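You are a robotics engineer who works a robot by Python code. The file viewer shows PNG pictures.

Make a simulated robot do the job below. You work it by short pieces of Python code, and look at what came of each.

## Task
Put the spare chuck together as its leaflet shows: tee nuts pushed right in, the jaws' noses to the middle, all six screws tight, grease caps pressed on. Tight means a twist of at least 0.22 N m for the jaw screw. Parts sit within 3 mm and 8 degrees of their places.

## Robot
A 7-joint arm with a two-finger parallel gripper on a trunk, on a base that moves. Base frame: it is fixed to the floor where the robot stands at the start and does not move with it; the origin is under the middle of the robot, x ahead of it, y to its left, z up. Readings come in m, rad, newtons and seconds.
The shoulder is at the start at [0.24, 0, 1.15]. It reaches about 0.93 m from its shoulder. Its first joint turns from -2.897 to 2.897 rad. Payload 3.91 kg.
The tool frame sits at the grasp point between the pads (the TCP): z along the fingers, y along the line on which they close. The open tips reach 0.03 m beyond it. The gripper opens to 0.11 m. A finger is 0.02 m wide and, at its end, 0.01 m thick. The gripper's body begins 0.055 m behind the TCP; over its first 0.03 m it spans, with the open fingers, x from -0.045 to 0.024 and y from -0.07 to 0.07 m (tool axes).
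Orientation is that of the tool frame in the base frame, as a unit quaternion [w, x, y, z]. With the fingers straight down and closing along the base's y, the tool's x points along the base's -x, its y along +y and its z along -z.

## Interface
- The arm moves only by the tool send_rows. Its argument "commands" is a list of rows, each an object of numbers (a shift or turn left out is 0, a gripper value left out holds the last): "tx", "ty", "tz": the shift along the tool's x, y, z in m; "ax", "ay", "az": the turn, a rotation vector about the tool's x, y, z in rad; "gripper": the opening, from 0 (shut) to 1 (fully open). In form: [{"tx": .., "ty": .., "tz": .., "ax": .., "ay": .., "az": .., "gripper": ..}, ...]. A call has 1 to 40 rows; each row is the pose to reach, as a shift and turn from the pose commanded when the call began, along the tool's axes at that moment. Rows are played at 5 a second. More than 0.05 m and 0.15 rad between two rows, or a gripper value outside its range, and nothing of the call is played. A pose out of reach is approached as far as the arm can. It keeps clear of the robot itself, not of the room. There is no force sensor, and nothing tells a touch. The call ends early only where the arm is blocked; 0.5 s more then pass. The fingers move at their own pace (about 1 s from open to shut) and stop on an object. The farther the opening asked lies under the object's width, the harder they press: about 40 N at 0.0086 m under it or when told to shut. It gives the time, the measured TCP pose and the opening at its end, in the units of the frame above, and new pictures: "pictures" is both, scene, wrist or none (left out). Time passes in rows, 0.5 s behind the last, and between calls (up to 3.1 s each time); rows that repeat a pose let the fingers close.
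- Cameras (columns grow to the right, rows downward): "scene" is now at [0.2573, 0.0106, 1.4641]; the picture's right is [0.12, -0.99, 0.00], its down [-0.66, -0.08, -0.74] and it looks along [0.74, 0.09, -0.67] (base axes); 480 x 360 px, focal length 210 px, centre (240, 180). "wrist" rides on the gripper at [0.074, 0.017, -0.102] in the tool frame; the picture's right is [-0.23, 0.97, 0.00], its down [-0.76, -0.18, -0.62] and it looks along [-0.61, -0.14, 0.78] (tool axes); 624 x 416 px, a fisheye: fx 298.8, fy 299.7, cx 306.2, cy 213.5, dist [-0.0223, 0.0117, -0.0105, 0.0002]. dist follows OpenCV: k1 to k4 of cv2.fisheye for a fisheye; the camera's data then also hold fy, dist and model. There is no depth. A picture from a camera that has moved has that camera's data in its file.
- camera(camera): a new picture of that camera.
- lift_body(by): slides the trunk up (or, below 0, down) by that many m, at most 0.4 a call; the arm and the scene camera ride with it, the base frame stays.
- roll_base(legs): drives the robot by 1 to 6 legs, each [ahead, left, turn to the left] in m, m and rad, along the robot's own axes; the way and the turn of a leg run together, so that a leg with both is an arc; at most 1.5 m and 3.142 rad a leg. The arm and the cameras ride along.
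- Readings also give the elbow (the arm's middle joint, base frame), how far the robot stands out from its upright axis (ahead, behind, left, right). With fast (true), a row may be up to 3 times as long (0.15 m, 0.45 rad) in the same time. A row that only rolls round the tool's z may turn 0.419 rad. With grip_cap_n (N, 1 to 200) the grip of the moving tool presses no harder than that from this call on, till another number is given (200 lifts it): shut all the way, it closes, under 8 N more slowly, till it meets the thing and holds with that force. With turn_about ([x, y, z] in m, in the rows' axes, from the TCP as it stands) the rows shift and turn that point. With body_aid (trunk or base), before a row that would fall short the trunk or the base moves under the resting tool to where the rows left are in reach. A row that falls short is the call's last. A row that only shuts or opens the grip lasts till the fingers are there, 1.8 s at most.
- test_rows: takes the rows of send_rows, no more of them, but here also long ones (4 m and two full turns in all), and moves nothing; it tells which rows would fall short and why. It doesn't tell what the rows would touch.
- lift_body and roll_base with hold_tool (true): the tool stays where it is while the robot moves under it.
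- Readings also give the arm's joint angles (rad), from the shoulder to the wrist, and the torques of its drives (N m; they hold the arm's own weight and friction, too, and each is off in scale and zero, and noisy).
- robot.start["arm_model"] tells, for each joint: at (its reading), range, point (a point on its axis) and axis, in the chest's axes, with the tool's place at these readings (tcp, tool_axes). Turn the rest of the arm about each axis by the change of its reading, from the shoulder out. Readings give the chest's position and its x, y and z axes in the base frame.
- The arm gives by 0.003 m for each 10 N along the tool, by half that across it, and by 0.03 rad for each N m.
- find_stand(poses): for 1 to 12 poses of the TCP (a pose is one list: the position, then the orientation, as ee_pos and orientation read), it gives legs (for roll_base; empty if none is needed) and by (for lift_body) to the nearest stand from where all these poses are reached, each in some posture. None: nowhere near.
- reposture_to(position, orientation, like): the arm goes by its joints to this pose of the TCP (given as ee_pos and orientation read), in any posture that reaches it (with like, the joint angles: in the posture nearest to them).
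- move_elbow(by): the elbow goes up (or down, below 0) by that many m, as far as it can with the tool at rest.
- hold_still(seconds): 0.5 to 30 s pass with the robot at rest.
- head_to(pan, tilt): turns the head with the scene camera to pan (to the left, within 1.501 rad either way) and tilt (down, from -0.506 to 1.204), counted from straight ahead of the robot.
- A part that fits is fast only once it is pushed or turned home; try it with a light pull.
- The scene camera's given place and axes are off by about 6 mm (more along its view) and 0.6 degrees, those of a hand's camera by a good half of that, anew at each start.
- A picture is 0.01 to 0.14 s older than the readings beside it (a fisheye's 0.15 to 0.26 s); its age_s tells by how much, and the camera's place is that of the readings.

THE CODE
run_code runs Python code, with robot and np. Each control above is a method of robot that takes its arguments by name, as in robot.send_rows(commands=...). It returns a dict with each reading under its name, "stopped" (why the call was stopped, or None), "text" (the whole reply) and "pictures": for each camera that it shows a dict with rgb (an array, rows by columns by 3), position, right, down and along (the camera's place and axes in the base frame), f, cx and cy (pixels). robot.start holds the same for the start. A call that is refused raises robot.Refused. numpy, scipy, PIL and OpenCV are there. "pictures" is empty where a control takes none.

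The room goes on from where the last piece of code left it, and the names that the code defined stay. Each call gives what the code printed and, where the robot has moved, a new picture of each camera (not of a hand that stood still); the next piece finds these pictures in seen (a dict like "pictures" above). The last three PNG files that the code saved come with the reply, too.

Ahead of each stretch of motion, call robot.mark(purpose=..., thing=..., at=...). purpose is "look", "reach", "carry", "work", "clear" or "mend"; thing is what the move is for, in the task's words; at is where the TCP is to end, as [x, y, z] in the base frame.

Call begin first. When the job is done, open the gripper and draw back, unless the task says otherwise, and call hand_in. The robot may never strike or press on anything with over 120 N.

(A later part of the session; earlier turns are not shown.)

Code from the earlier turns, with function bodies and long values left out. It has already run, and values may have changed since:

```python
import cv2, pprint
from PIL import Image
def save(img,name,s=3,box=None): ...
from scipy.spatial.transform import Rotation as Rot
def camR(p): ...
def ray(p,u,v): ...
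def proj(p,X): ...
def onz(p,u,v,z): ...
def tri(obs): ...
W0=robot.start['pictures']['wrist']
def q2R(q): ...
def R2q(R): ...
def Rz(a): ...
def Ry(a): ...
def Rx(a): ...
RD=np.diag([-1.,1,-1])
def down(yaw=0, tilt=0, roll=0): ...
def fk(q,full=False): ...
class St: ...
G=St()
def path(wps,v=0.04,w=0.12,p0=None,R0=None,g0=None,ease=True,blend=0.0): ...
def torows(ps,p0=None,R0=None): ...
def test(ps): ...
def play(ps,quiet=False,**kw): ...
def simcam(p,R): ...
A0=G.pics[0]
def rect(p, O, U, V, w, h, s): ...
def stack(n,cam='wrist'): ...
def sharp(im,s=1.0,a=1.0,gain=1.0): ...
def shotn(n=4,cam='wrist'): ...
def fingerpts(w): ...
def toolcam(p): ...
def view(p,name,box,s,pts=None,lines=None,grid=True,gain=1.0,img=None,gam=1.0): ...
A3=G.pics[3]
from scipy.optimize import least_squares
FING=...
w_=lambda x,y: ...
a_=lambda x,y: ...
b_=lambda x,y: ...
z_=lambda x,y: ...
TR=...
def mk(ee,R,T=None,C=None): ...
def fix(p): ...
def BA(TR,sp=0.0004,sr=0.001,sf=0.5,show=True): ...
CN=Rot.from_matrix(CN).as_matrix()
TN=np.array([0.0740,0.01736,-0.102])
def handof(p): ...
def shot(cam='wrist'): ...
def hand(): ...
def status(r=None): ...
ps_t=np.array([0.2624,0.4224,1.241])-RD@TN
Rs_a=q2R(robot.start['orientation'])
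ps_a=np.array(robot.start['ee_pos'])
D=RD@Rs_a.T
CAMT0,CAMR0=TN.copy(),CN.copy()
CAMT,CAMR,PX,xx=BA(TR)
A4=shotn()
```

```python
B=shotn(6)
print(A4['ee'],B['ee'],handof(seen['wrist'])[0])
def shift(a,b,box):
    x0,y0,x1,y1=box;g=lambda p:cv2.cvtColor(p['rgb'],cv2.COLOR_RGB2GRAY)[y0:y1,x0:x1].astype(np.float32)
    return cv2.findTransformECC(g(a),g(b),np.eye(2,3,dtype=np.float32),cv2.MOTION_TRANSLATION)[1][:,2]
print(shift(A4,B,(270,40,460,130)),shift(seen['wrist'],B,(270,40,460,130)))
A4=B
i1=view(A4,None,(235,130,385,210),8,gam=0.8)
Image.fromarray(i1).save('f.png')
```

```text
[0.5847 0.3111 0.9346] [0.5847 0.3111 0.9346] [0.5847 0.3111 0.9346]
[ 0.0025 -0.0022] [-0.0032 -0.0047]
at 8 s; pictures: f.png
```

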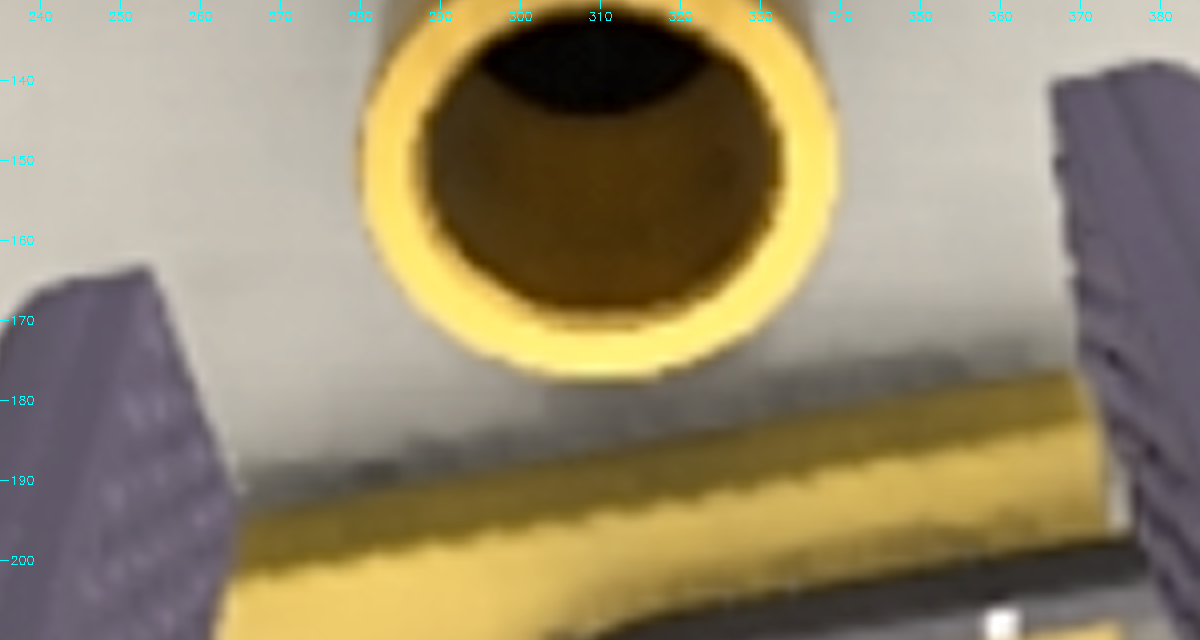

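```python
c_=lambda x,y:(A4,x/2.8,y/2.8)
FING+= [(0.055,-1,1,253.6,163.1),(0.055,-1,-1,264.8,192.8),(0.055,1,1,366.1,140.1),(0.055,1,-1,369.8,172.0)]
for k,(x,y) in dict(bush=(868,420),t1a=(1127,270),t1b=(1214,206),t2a=(1538,300),t2b=(1587,325),stem=(1467,574),boltFL=(399,688),boltNL=(158,246),ph=(41,597),wh=(1663,630)).items(): TR[k].append(c_(x,y))
TR['spot']=[b_(655,116),c_(684,185)]
TR['j1']=[a_(489,76),b_(384,174),c_(323,278)]
A0['sig']=8
def BA(TR,sp=0.0005,sr=0.001,sf=0.5,show=True):
    views=list({o[0]['id']:o[0] for t in TR.values() for o in t}.values())
    names=list(TR);X0=np.array([tri(TR[n])[0] for n in names]);nv=len(views);sg=np.array([v.get('sig',1) for v in views])[:,None]
    idx=[np.array([(j,o[1],o[2]) for j,n in enumerate(names) for o in TR[n] if o[0]['id']==v['id']]) for v in views];F=np.array(FING)
    def res(x,split=False):
        T=CAMT0+x[:3];C=Rot.from_rotvec(x[3:6]).as_matrix()@CAMR0;hx,tz,dw=0.01+x[6],0.03+x[7],x[8]
        dv=x[9:9+6*nv].reshape(nv,6);X=x[9+6*nv:].reshape(-1,3);r=[x[:3]/0.003,x[3:6]/0.006,[x[6]/0.001,x[7]/0.001,x[8]/0.0005],(dv[:,:3]/sp/sg).ravel(),(dv[:,3:]/sr/sg).ravel()]
        c=mk(np.zeros(3),np.eye(3),T,C)
        r.append(((proj(c,np.stack([F[:,2]*hx,F[:,1]*(F[:,0]/2+dw),0*F[:,0]+tz],1))-F[:,3:])/sf).ravel())
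        for i,v in enumerate(views):
            c=mk(v['ee']+dv[i,:3],Rot.from_rotvec(dv[i,3:]).as_matrix()@v['R'],T,C);a=idx[i]
            r.append(((proj(c,X[a[:,0].astype(int)])-a[:,1:])/0.3).ravel())
        return r if split else np.concatenate(r)
    s=least_squares(res,np.r_[np.zeros(9+6*nv),X0.ravel()],x_scale=0.001,loss='soft_l1',f_scale=2)
    x=s.x;cov=np.linalg.inv(s.jac.T@s.jac);sd=np.sqrt(np.diag(cov))
    if show:
        print('dT mm',x[:3]*1e3,'+-',sd[:3]*1e3,'dR deg',np.degrees(x[3:6]),'+-',np.degrees(sd[3:6]),'finger',x[6:9]*1e3)
        r=res(x,True);print('finger res',np.round(r[5]*sf,1))
        for i,v in enumerate(views): print(v['id'],'n',len(idx[i]),'rms px',round(float(np.sqrt(np.mean(r[6+i]**2))*.3),2),'d',np.round(x[9+6*i:12+6*i]*1e3,2),np.round(np.degrees(x[12+6*i:15+6*i]),2))
    for i,v in enumerate(views): v['dv']=x[9+6*i:15+6*i]
    return CAMT0+x[:3],Rot.from_rotvec(x[3:6]).as_matrix()@CAMR0,dict(zip(names,x[9+6*nv:].reshape(-1,3))),x
def fix(p):
    if p.get('model')=='fisheye' and 'ee' in p:
        d=p.get('dv',np.zeros(6));p.update(mk(p['ee']+d[:3],Rot.from_rotvec(d[3:]).as_matrix()@p['R']))
    return p
CAMT,CAMR,PX,xx=BA(TR)
for p in G.pics+[W0]:fix(p)
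for k,v in PX.items():print(k,v)
def circ(c,r,n=60,R=np.eye(3)):
    t=np.linspace(0,2*np.pi,n);return np.array(c)+np.stack([r*np.cos(t),r*np.sin(t),0*t],1)@R.T
b=PX['bush'];zt=PX['spot'][2]
view(A4,'w.png',(260,80,360,190),9,lines=[proj(A4,circ(b,0.017)),proj(A4,circ(b,0.0128)),proj(A4,circ([b[0],b[1],zt],0.017))])
```

```text
dT mm [-1.0142 -4.1928  2.3506] +- [0.5524 0.4277 1.2233] dR deg [-0.0794 -0.0409 -0.2365] +- [0.1507 0.1414 0.1001] finger [-0.6922 -0.3091  0.4675]
finger res [ 0.2 -0.  -0.2  0.2  0.1 -0.1 -0.4 -1.1 -0.3 -0.3 -0.2 -0.6 -0.3 -0.   0.5  0.2  0.3  0.   0.2  0.2 -0.3  0.3  0.4  0.9]
W0 n 10 rms px 0.14 d [-0.04  0.08 -0.07] [ 0.    0.01 -0.  ]
0 n 18 rms px 0.2 d [-4.62  4.89  0.73] [-0.21  0.21  0.09]
3 n 20 rms px 0.2 d [ 0.61  0.02 -0.27] [-0.   -0.03  0.07]
5 n 12 rms px 0.18 d [-0.46 -0.17  0.33] [ 0.01  0.02 -0.06]
bush [0.5845 0.3097 0.8845]
t1a [0.5582 0.3662 0.8645]
t1b [0.542  0.3851 0.8645]
t2a [0.5508 0.4882 0.8656]
t2b [0.5541 0.5129 0.8656]
stem [0.6198 0.4654 0.894 ]
boltFL [0.6787 0.1546 0.8623]
boltNL [0.5227 0.1272 0.8641]
yh [0.67   0.4914 0.8728]
s6 [0.6896 0.4795 0.8826]
bore [0.6162 0.0619 0.9247]
ph [0.5885 0.0948 0.9266]
pad [0.6407 0.2658 0.8564]
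wh [0.6492 0.596  0.8908]
s1 [0.714  0.2505 0.9007]
s2 [0.71   0.2932 0.8973]
s3 [0.7063 0.3375 0.8924]
s4 [0.7078 0.3858 0.8826]
spot [0.5402 0.272  0.8528]
j1 [0.5439 0.1858 0.8688]
at 8 s; pictures: w.png
```

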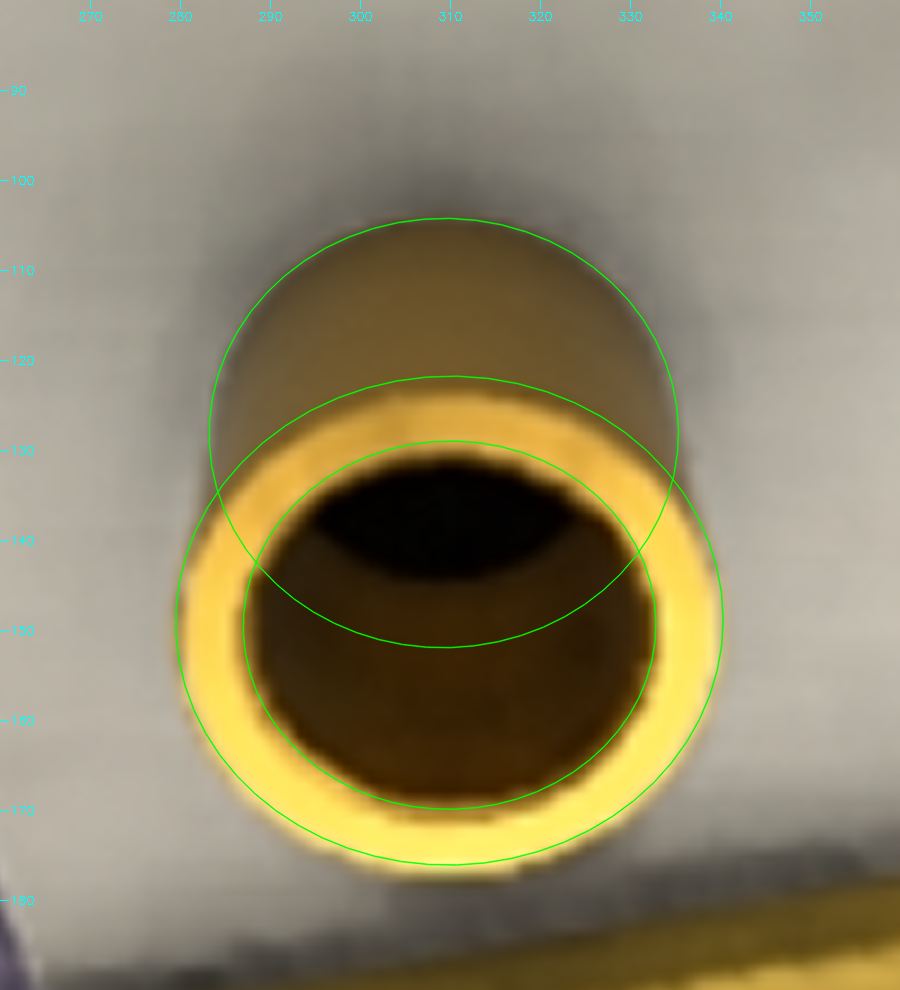

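```python
def sync(p=None):
    h,R=hand() if p is None else (p['ee'],p['R'])
    G.p,G.R=h.copy(),R.copy()
def gw(w): return w/0.11
def grip(g,**kw):
    return play([(G.p,G.R,g)],**kw)
sync()
play(path([((0.585,0.3097,0.9065),down(11),gw(0.044))],v=0.025))
grip(0.0)
g1=shotn()
robot.mark(purpose='carry',thing='bronze bush',at=[0.616,0.062,0.96])
play(path([((0.585,0.305,0.98),down(11)),((0.595,0.2,1.02),down(11)),((0.606,0.10,1.02),down(11))],blend=0.8))
A5=shotn();view(A5,'w.png',(0,0,624,300),2.8)
view(g1,'g.png',(230,110,400,260),6)
```

```text
t 9.2 hand [0.5861 0.3078 0.9074] hand-cmd mm [ 1.1 -1.9  0.9] read-cmd [ 0.6 -1.2  1.3] rot deg [ 0.04 -0.36  0.07] w 0.0441 stop None
  q [0.248, 1.491, -1.616, 1.948, 1.473, -1.557, 1.51] tq [0.31, 17.0, 10.77, 0.14, -0.19, 0.03, 0.04] chest z 1.1504
t 10.2 hand [0.5861 0.3079 0.9074] hand-cmd mm [ 1.1 -1.8  0.9] read-cmd [ 0.6 -1.1  1.3] rot deg [ 0.02 -0.36  0.08] w 0.0328 stop None
  q [0.246, 1.491, -1.616, 1.946, 1.473, -1.557, 1.51] tq [0.35, 17.79, 10.66, 0.21, -0.17, 0.03, 0.09] chest z 1.1504
t 12.5 hand [0.6063 0.0988 1.0228] hand-cmd mm [ 0.3 -1.2  2.8] read-cmd [ 0.1 -1.7  4.5] rot deg [ 0.11 -0.23  0.12] w 0.0328 stop None
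  q [0.846, 1.628, -1.375, 2.217, 1.73, -1.688, 1.19] tq [0.36, 15.98, 9.83, -1.8, -0.14, -0.11, 0.1] chest z 1.1537
at 12 s; pictures: scene, wrist, w.png, g.png
```

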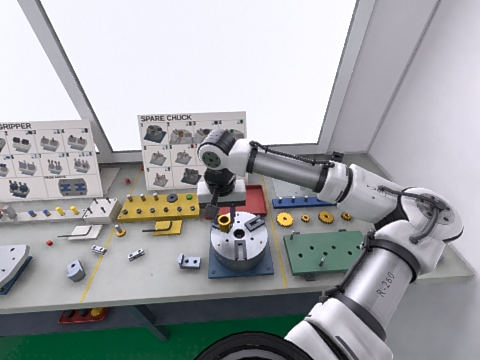

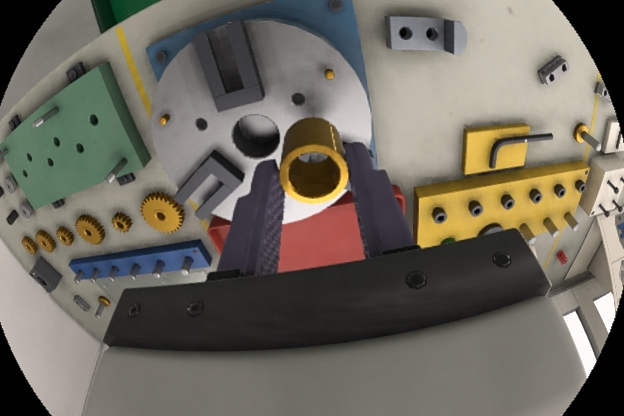

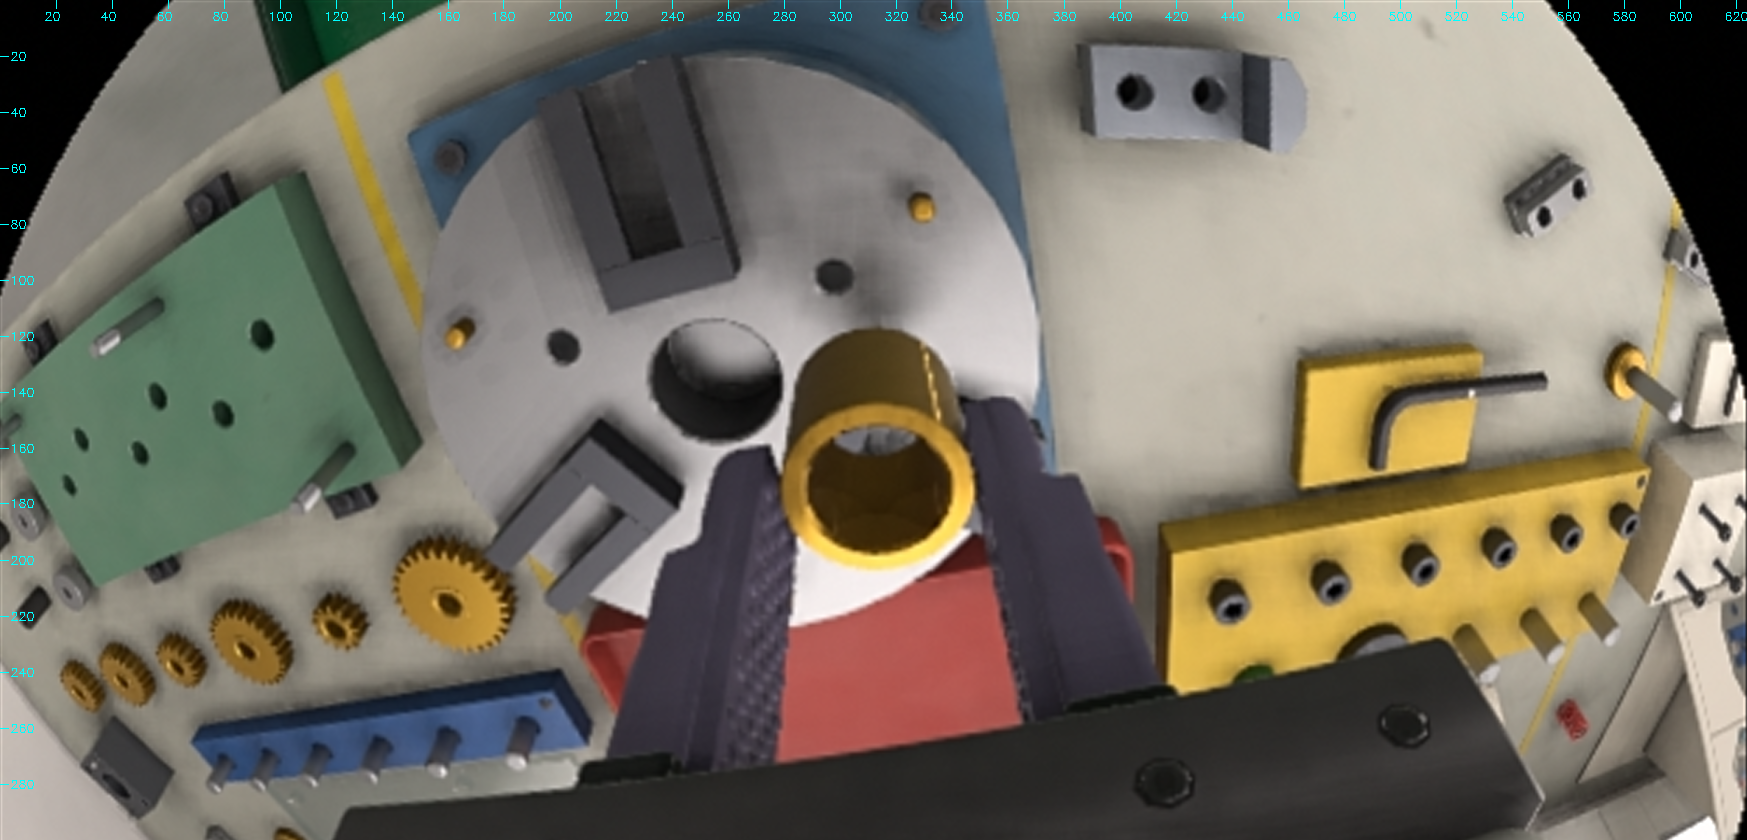

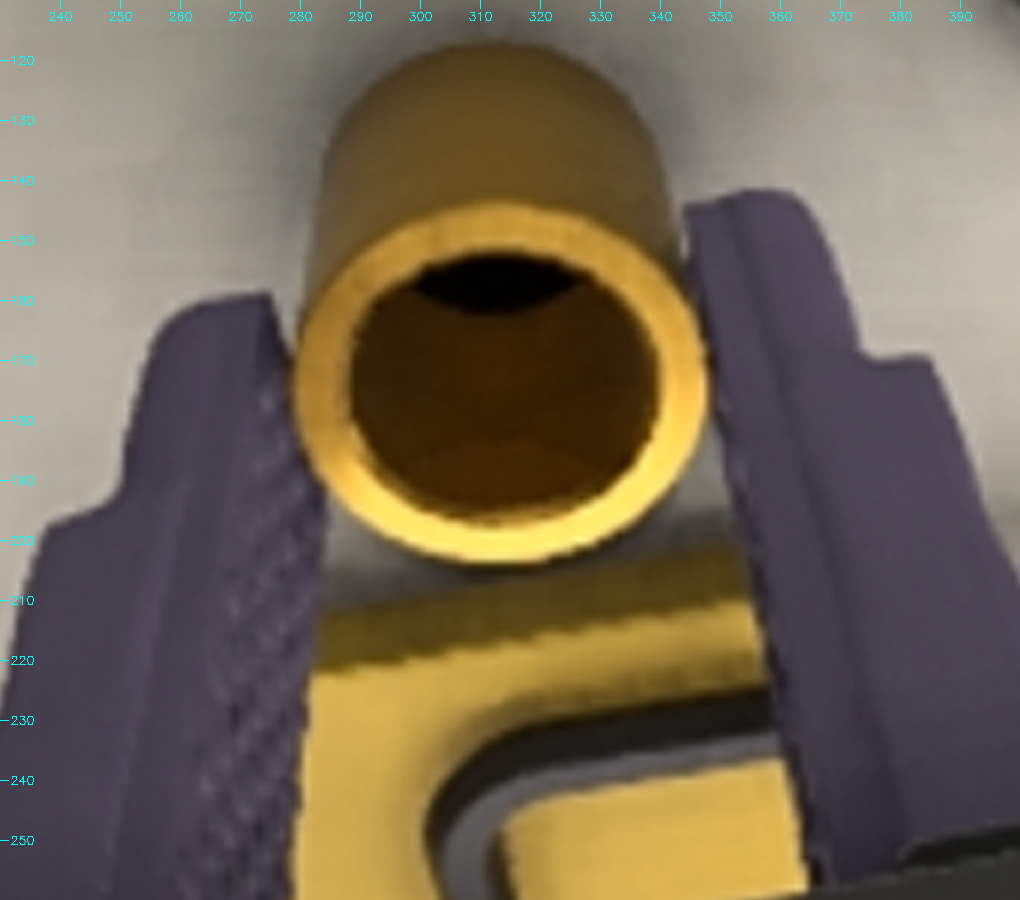

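```python
view(A5,'w.png',(140,10,380,230),6)
view(A5,'w2.png',(370,0,624,280),5)
```

```text
at 12 s; pictures: w.png, w2.png
```

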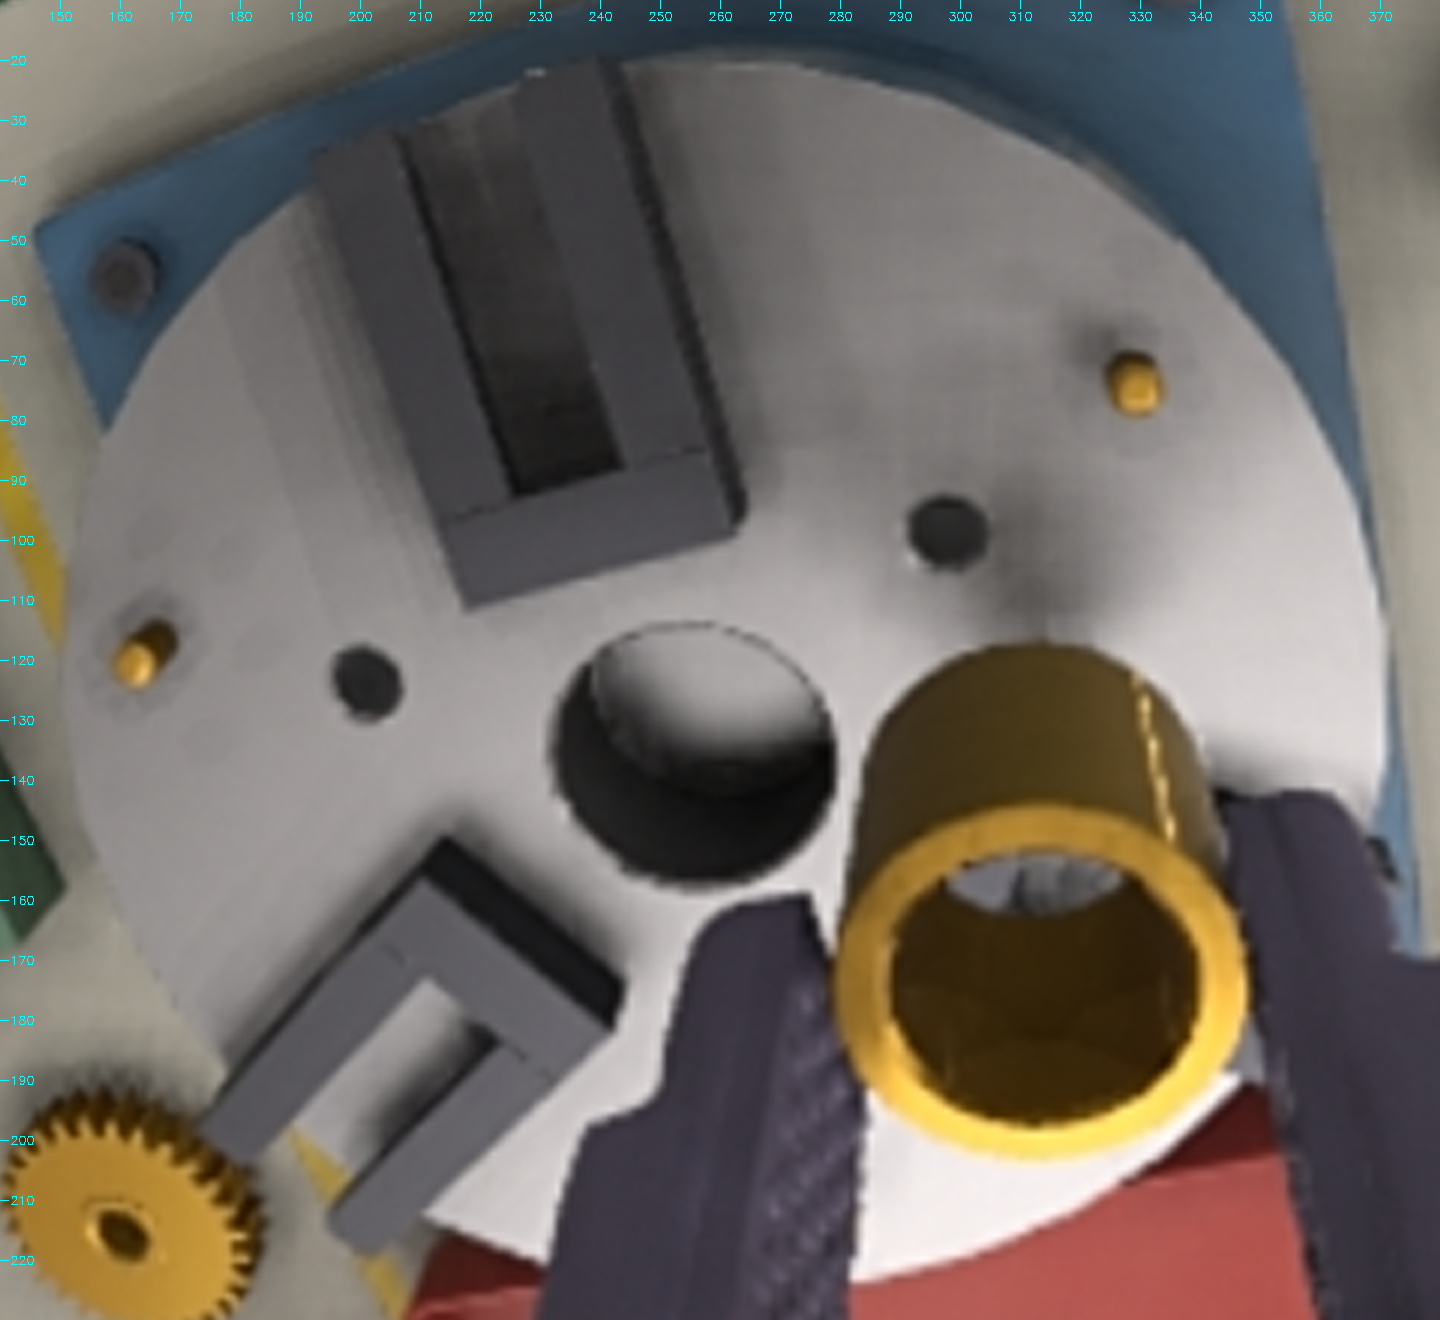

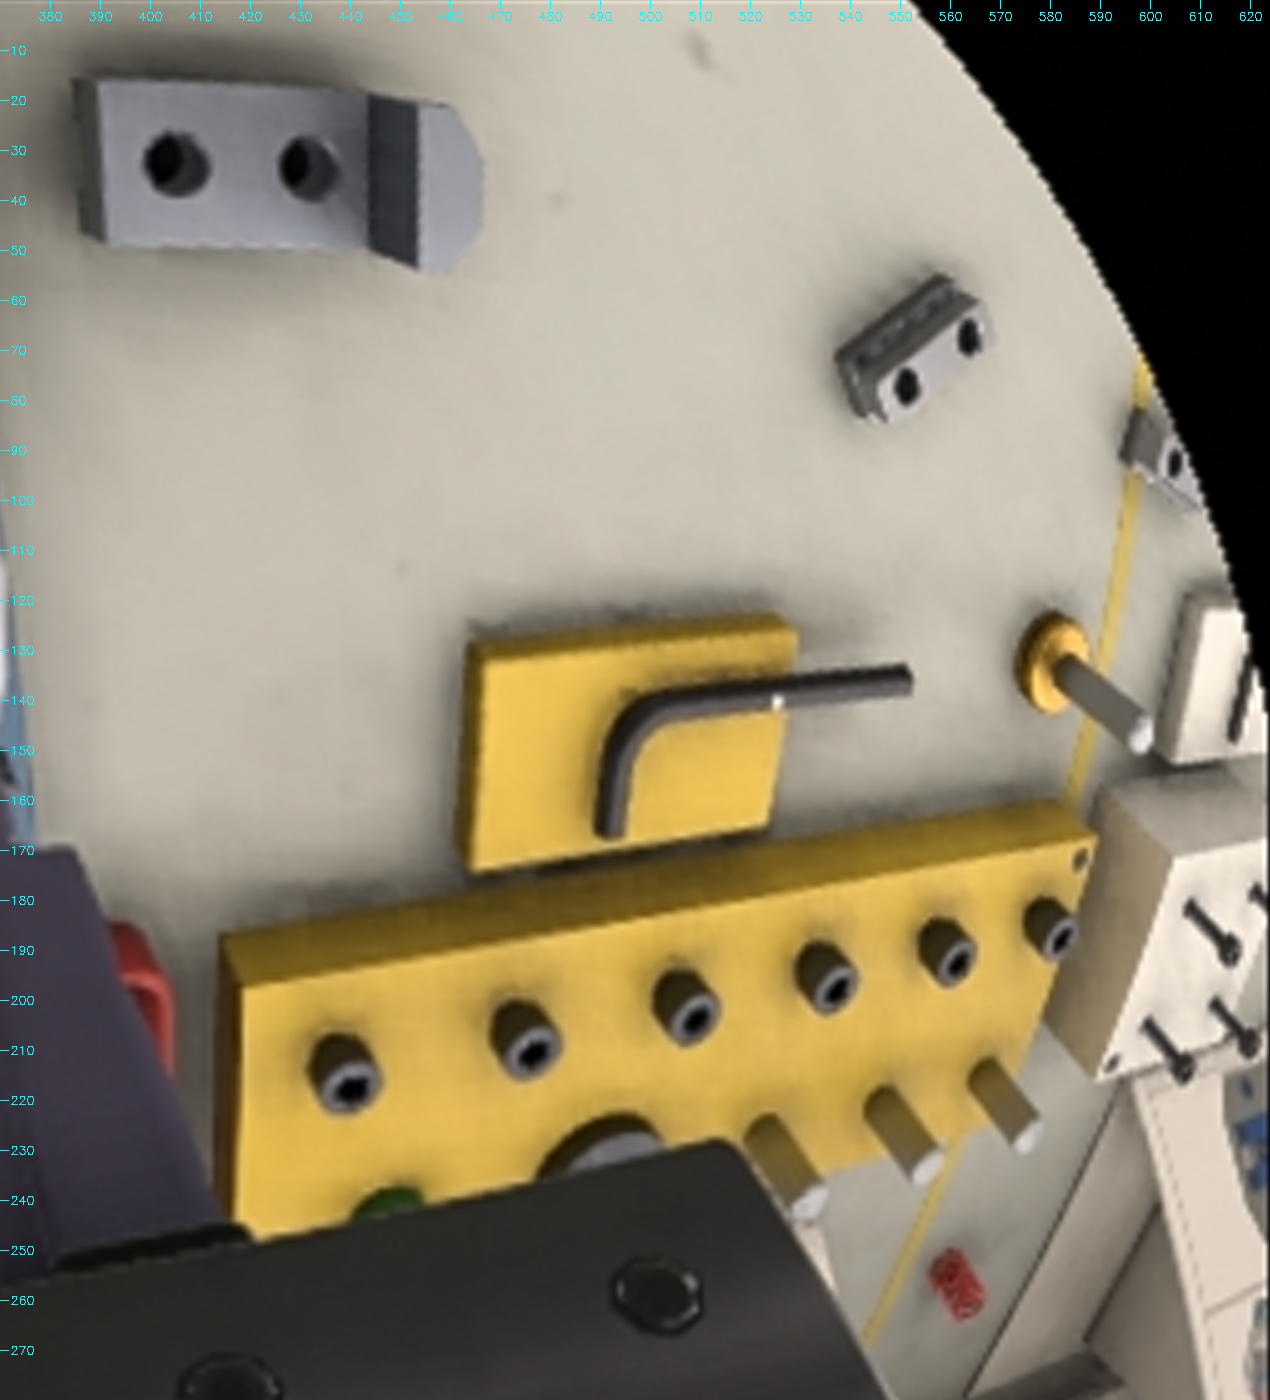

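```python
d_=lambda x,y:(A5,140+x/6,10+y/6);e_=lambda x,y:(A5,370+x/5,y/5)
for k,o in dict(bore=d_(693,754),ph=d_(948,532),j1=e_(177,164),spot=e_(556,199),t1a=e_(907,385),t1b=e_(969,336),t2a=e_(1176,462),stem=e_(1141,734),yh=e_(1080,860),s1=e_(351,1088),s2=e_(533,1052),s3=e_(694,1018),s4=e_(834,987),s6=e_(1062,936),pad=e_(483,659)).items(): TR[k].append(o)
TR['ph2']=[a_(191,364),b_(49,464),d_(367,683)]
TR['s5']=[a_(1109,327),e_(956,961)]
TR['pin1']=[a_(1034,461),e_(810,1201)];TR['pin2']=[a_(1123,442),e_(928,1168)]
TR['nip1']=[a_(300,262),b_(136,371),c_(31,555),d_(1137,392)]
CAMT,CAMR,PX,xx=BA(TR)
for p in G.pics+[W0]:fix(p)
for k,v in PX.items():print(k,v)
def edgefit(p,curve,x0,half=2.5,iters=4,sign=0,img=None,chan=None,show=False):
    """curve(x)->(N,3) points, normals by differences; fits x so that they lie on picture edges"""
    im=(p['rgb'] if img is None else img).astype(np.float32);x=np.array(x0,float)
    g=im.mean(2) if chan is None else im@np.array(chan,np.float32)
    from scipy.ndimage import map_coordinates
    for it in range(iters):
        X,Xn=curve(x);uv=proj(p,X);tn=proj(p,Xn)-uv;tn/=np.linalg.norm(tn,axis=1)[:,None];n=np.stack([tn[:,1],-tn[:,0]],1)
        ss=np.arange(-half,half+.01,.1);P=uv[:,None]+ss[None,:,None]*n[:,None]
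        sm=lambda Q:map_coordinates(g,[Q[...,1],Q[...,0]],order=3)
        D=sm(P+.5*n[:,None])-sm(P-.5*n[:,None]);D=np.abs(D) if sign==0 else D*sign
        k=D.argmax(1);st=D.max(1);ok=(k>0)&(k<len(ss)-1)&(st>4);tg=uv+ss[k][:,None]*n
        s=least_squares(lambda x:(((proj(p,curve(x)[0])-tg)*n).sum(1))[ok],x,x_scale=1e-3,loss='soft_l1',f_scale=.3);x=s.x
    if show:print('n',ok.sum(),'of',len(ok),'rms',np.sqrt(np.mean(s.fun**2)).round(2))
    return x
def arc(c,r,a0=0,a1=360,n=48):
    t=np.radians(np.linspace(a0,a1,n));f=lambda t:np.array(c)+np.stack([r*np.cos(t),r*np.sin(t),0*t],1);return f(t),f(t+1e-3)
zf=PX['bore'][2]
xb=edgefit(A5,lambda x:arc([x[0],x[1],zf],x[2],-100,120),[*PX['bore'][:2],0.0172],show=True);print('bore',xb)
xo=edgefit(A5,lambda x:arc([x[0],x[1],zf],x[2],120,300),[*PX['bore'][:2],0.085],half=4,show=True);print('rim',xo)
T5=toolcam(A5)
xt=edgefit(T5,lambda x:arc([x[0],x[1],x[2]],0.0166),[0,0,0.022],half=4,chan=[1,0,-0.6],show=True);print('bush top',xt)
xu=edgefit(T5,lambda x:arc([x[0],x[1],x[2]],0.0166,-50,70),[xt[0],xt[1],0.055],half=4,show=True);print('bush low',xu)
view(A5,'w.png',(140,10,380,230),6,lines=[proj(A5,circ([*xb[:2],zf],xb[2])),proj(A5,circ([*xo[:2],zf],xo[2])),proj(T5,circ(xt,0.0166)),proj(T5,circ(xu,0.0166))])
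```

```text
dT mm [-1.085  -4.5848  2.3073] +- [0.5497 0.3574 1.2228] dR deg [-0.1988 -0.0095 -0.3099] +- [0.1229 0.1379 0.0872] finger [-0.696  -0.3128  0.4513]
finger res [ 0.2 -0.1 -0.2  0.2  0.1 -0.1 -0.5 -1.1 -0.3 -0.3 -0.2 -0.6 -0.3 -0.   0.5  0.2  0.4  0.   0.2  0.2 -0.2  0.3  0.4  0.9]
W0 n 10 rms px 0.19 d [-0.39 -0.04  0.22] [-0.02  0.   -0.01]
0 n 23 rms px 0.36 d [-4.55  4.66  1.54] [-0.29  0.14  0.06]
3 n 22 rms px 0.23 d [ 1.16 -0.31 -0.18] [-0.03 -0.08  0.08]
5 n 13 rms px 0.18 d [ 0.1  -0.36 -0.14] [ 0.01  0.02 -0.04]
7 n 20 rms px 0.24 d [-0.48  0.78  0.08] [ 0.05  0.06 -0.01]
bush [0.5858 0.3095 0.8827]
t1a [0.5591 0.3664 0.8628]
t1b [0.5427 0.3855 0.8628]
t2a [0.5513 0.489  0.8645]
t2b [0.5546 0.5138 0.8647]
stem [0.621  0.4664 0.8927]
boltFL [0.6817 0.1527 0.8593]
boltNL [0.5237 0.125  0.8615]
yh [0.6718 0.4927 0.8711]
s6 [0.6891 0.4788 0.8841]
bore [0.6178 0.0595 0.923 ]
ph [0.5906 0.0917 0.9241]
pad [0.6413 0.2656 0.856 ]
wh [0.65   0.5973 0.8902]
s1 [0.7356 0.2449 0.8807]
s2 [0.7266 0.292  0.8813]
s3 [0.7175 0.339  0.8816]
s4 [0.7089 0.386  0.882 ]
spot [0.5414 0.2707 0.8472]
j1 [0.5454 0.1831 0.8645]
ph2 [0.6041 0.0201 0.924 ]
s5 [0.699  0.4328 0.8823]
pin1 [0.7683 0.3978 0.8995]
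pin2 [0.7588 0.4441 0.9002]
nip1 [0.5731 0.1125 0.9314]
n 48 of 48 rms 0.53
bore [0.6186 0.0596 0.0176]
n 43 of 48 rms 0.67
rim [0.618  0.0592 0.0842]
n 47 of 48 rms 1.27
bush top [-0.0004 -0.      0.0225]
n 48 of 48 rms 0.45
bush low [-0.0001  0.0001  0.0579]
at 12 s; pictures: w.png
```

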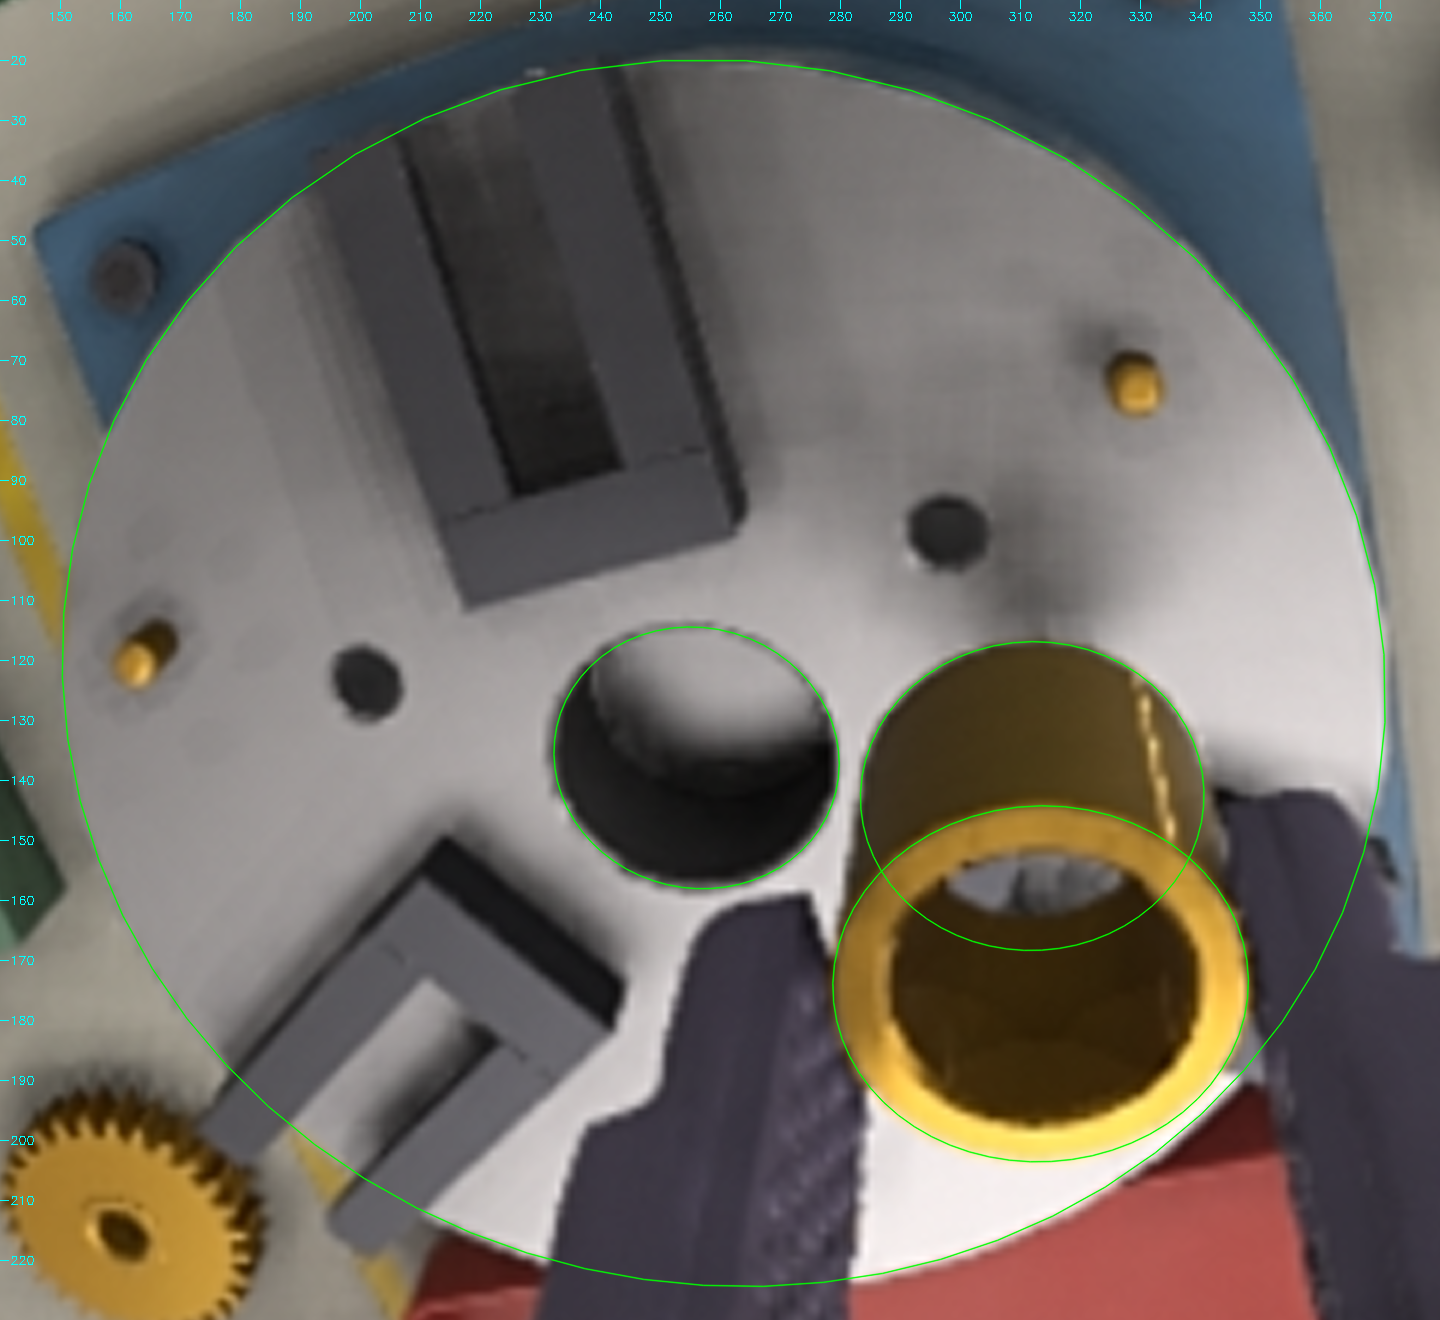

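```python
play(path([((0.6183,0.0594,0.988),down(11))],v=0.03))
A6=shotn()
xo=edgefit(A6,lambda x:arc([x[0],x[1],zf],x[2],110,270),[0.6183,0.0594,0.0843],half=4,show=True);print('rim',xo)
view(A6,'w.png',(180,0,450,230),5,lines=[proj(A6,circ([0.6183,0.0594,zf],0.0176)),proj(A6,circ([*xo[:2],zf],xo[2]))],pts=proj(A6,np.array([PX['ph'],PX['ph2'],PX['nip1']])))
```

```text
t 13.5 hand [0.6171 0.0569 0.99  ] hand-cmd mm [-1.2 -2.5  2. ] read-cmd [ 0.1 -3.2  3.5] rot deg [ 0.11 -0.31  0.09] w 0.0328 stop None
  q [0.962, 1.595, -1.44, 2.222, 1.665, -1.656, 1.073] tq [0.27, 15.79, 10.14, -0.8, -0.2, -0.06, 0.09] chest z 1.1464
n 45 of 48 rms 1.12
rim [0.6168 0.0564 0.0831]
at 14 s; pictures: scene, wrist, w.png
```

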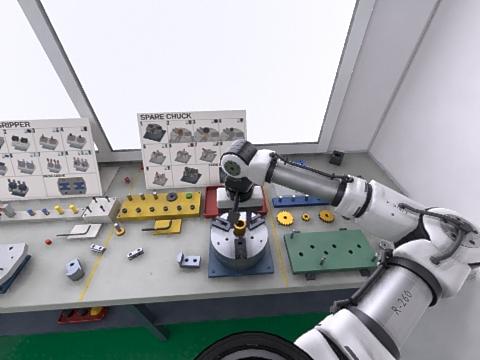

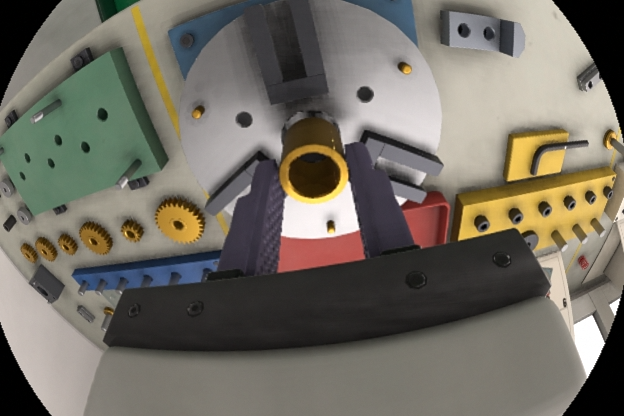

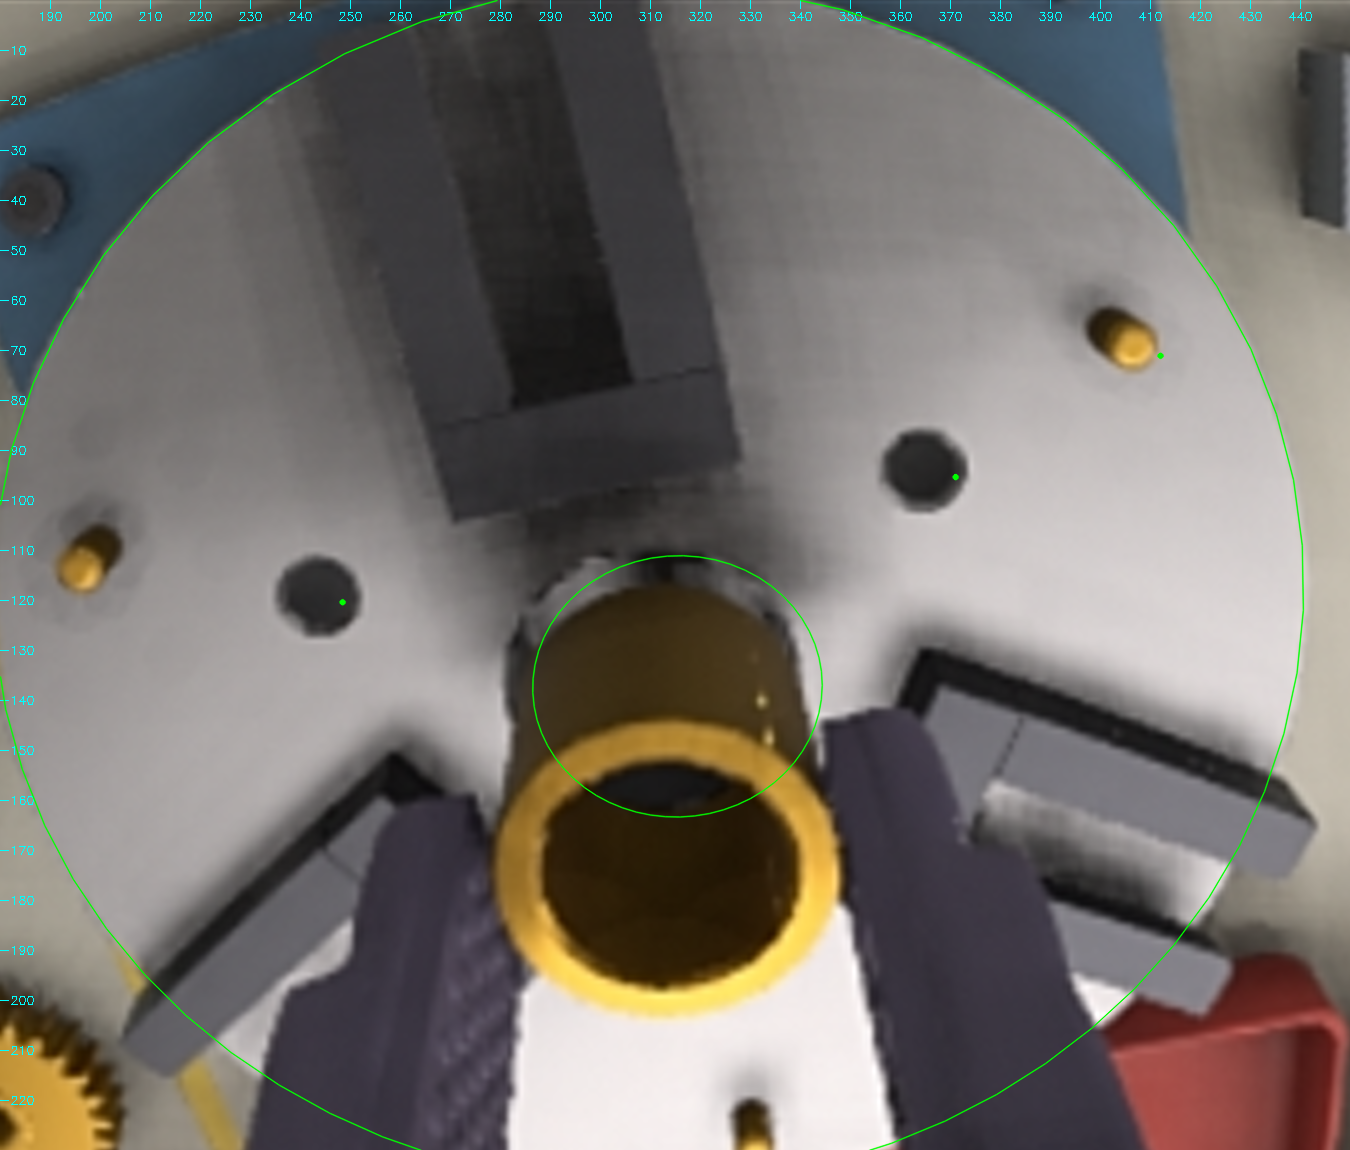

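```python
pc,Rc=np.array([0.586,0.310,0.935]),down(11);D2=Rc@A4['R'].T;ph_=A4['ee'].copy()
un=lambda p,R:(pc+D2@(p-ph_),D2@R)
for p in (g1,A5,A6): p['cmd']=un(*p['cmd'])
G.p,G.R=un(G.p,G.R)
A3['cmd']=(ps_t+D@(np.array([0.589,0.31,0.99])-ps_a),D@down(11));W0['cmd']=(ps_t,RD);A0['cmd']=(A0['ee'],A0['R'])
f_=lambda x,y:(A6,180+x/5,y/5)
TR['ph'].append(f_(924,470));TR['ph2'].append(f_(319,596));TR['nip1'].append(f_(1134,347))
TR['nip2']=[a_(142,377),b_(5,460),d_(134,666),f_(80,570)];TR['boltNR']=[d_(123,277),f_(33,203)]
TR['c1']=[d_(466,610),f_(453,522)];TR['c2']=[d_(737,534),f_(741,460)]
for p in (W0,A0,A3,A4,g1,A5,A6):
    p['rd']=(p['ee'].copy(),p['R'].copy());p['ee'],p['R']=p['cmd'];p['dv']=np.zeros(6);fix(p)
CAMT,CAMR,PX,xx=BA(TR,sp=0.001,sr=0.003)
for p in G.pics+[W0]:fix(p)
for p in (W0,A3,A4,A5,A6): print(p['id'],'read-cmd',np.round((p['rd'][0]-p['ee'])*1e3,1),np.round(np.degrees(Rot.from_matrix(p['rd'][1]@p['R'].T).as_rotvec()),2))
for k in('bore','ph','ph2','nip1','nip2','c1','c2','spot'):print(k,PX[k])
print(G.p,R2q(G.R))
```

```text
dT mm [-1.0164 -4.6892  2.3925] +- [0.6851 0.5266 1.2429] dR deg [-0.2442 -0.0429 -0.3059] +- [0.1764 0.2254 0.1152] finger [-0.6964 -0.2675  0.4471]
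finger res [ 0.2 -0.  -0.2  0.3  0.1 -0.1 -0.5 -1.2 -0.2 -0.2 -0.2 -0.5 -0.3 -0.1  0.5  0.2  0.4  0.   0.2  0.2 -0.2  0.3  0.4  0.9]
W0 n 10 rms px 0.16 d [-0.35 -0.1   0.19] [-0.02  0.   -0.09]
0 n 24 rms px 0.37 d [-4.32  3.59 -0.25] [-0.18 -0.14 -0.08]
3 n 23 rms px 0.22 d [ 0.95 -0.96  0.2 ] [-0.04 -0.18  0.09]
5 n 13 rms px 0.18 d [ 0.13  0.16 -2.38] [ 0.07  0.11 -0.05]
7 n 24 rms px 0.22 d [-0.02 -0.09  0.23] [ 0.23 -0.02  0.07]
8 n 7 rms px 0.14 d [-0.58  0.92  1.03] [-0.06  0.11  0.02]
W0 read-cmd [0. 0. 0.] [0. 0. 0.]
3 read-cmd [-1.1  0.   2.2] [-0.04  0.24  0.13]
5 read-cmd [-1.3  1.1 -0.4] [0.03 0.28 0.14]
7 read-cmd [-0.1 -0.1  2.2] [0.14 0.06 0.26]
8 read-cmd [-1.6 -1.3  1.3] [ 0.14 -0.03  0.24]
bore [0.6185 0.0588 0.9209]
ph [0.5915 0.0907 0.9217]
ph2 [0.6048 0.0191 0.9214]
nip1 [0.5738 0.1121 0.9293]
nip2 [ 0.5963 -0.0083  0.9276]
c1 [0.5927 0.0376 0.9339]
c2 [0.5874 0.0686 0.9322]
spot [0.543  0.2704 0.8451]
[0.6188 0.0582 0.9887] [0.0024483327233338595, -0.09460615588087702, 0.9955116398005083, -0.0005059229409285459]
at 14 s; pictures: none, as the robot has not moved
```

```python
def shot(cam='wrist'):
    p=robot.camera(camera=cam)['pictures'][cam]
    if cam=='wrist':
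        p['rd']=handof(p);p['cmd']=(G.p.copy(),G.R.copy());p['ee'],p['R']=p['cmd'];p['read']=np.array(G.last['ee_pos']);fix(p)
    p['w']=G.last['grip_width'];p['cam']=cam;p['id']=len(G.pics);G.pics.append(p);return p
play(path([((0.6191,0.0581,0.965),down(11))],v=0.006))
A7=shotn()
view(A7,'w.png',(180,0,450,230),5,pts=proj(A7,np.array([PX['ph'],PX['ph2'],PX['nip1'],PX['nip2'],PX['c1'],PX['c2']])))
```

```text
t 14.9 hand [0.6165 0.0588 0.9782] hand-cmd mm [-2.6  0.7 13.2] read-cmd [-4.   0.8 14.6] rot deg [-0.48 -0.43  0.12] w 0.0333 stop None
  q [0.949, 1.581, -1.47, 2.222, 1.632, -1.651, 1.082] tq [2.57, 10.25, 0.57, -1.69, -0.91, -0.12, 0.03] chest z 1.1476
at 15 s; pictures: scene, wrist, w.png
```

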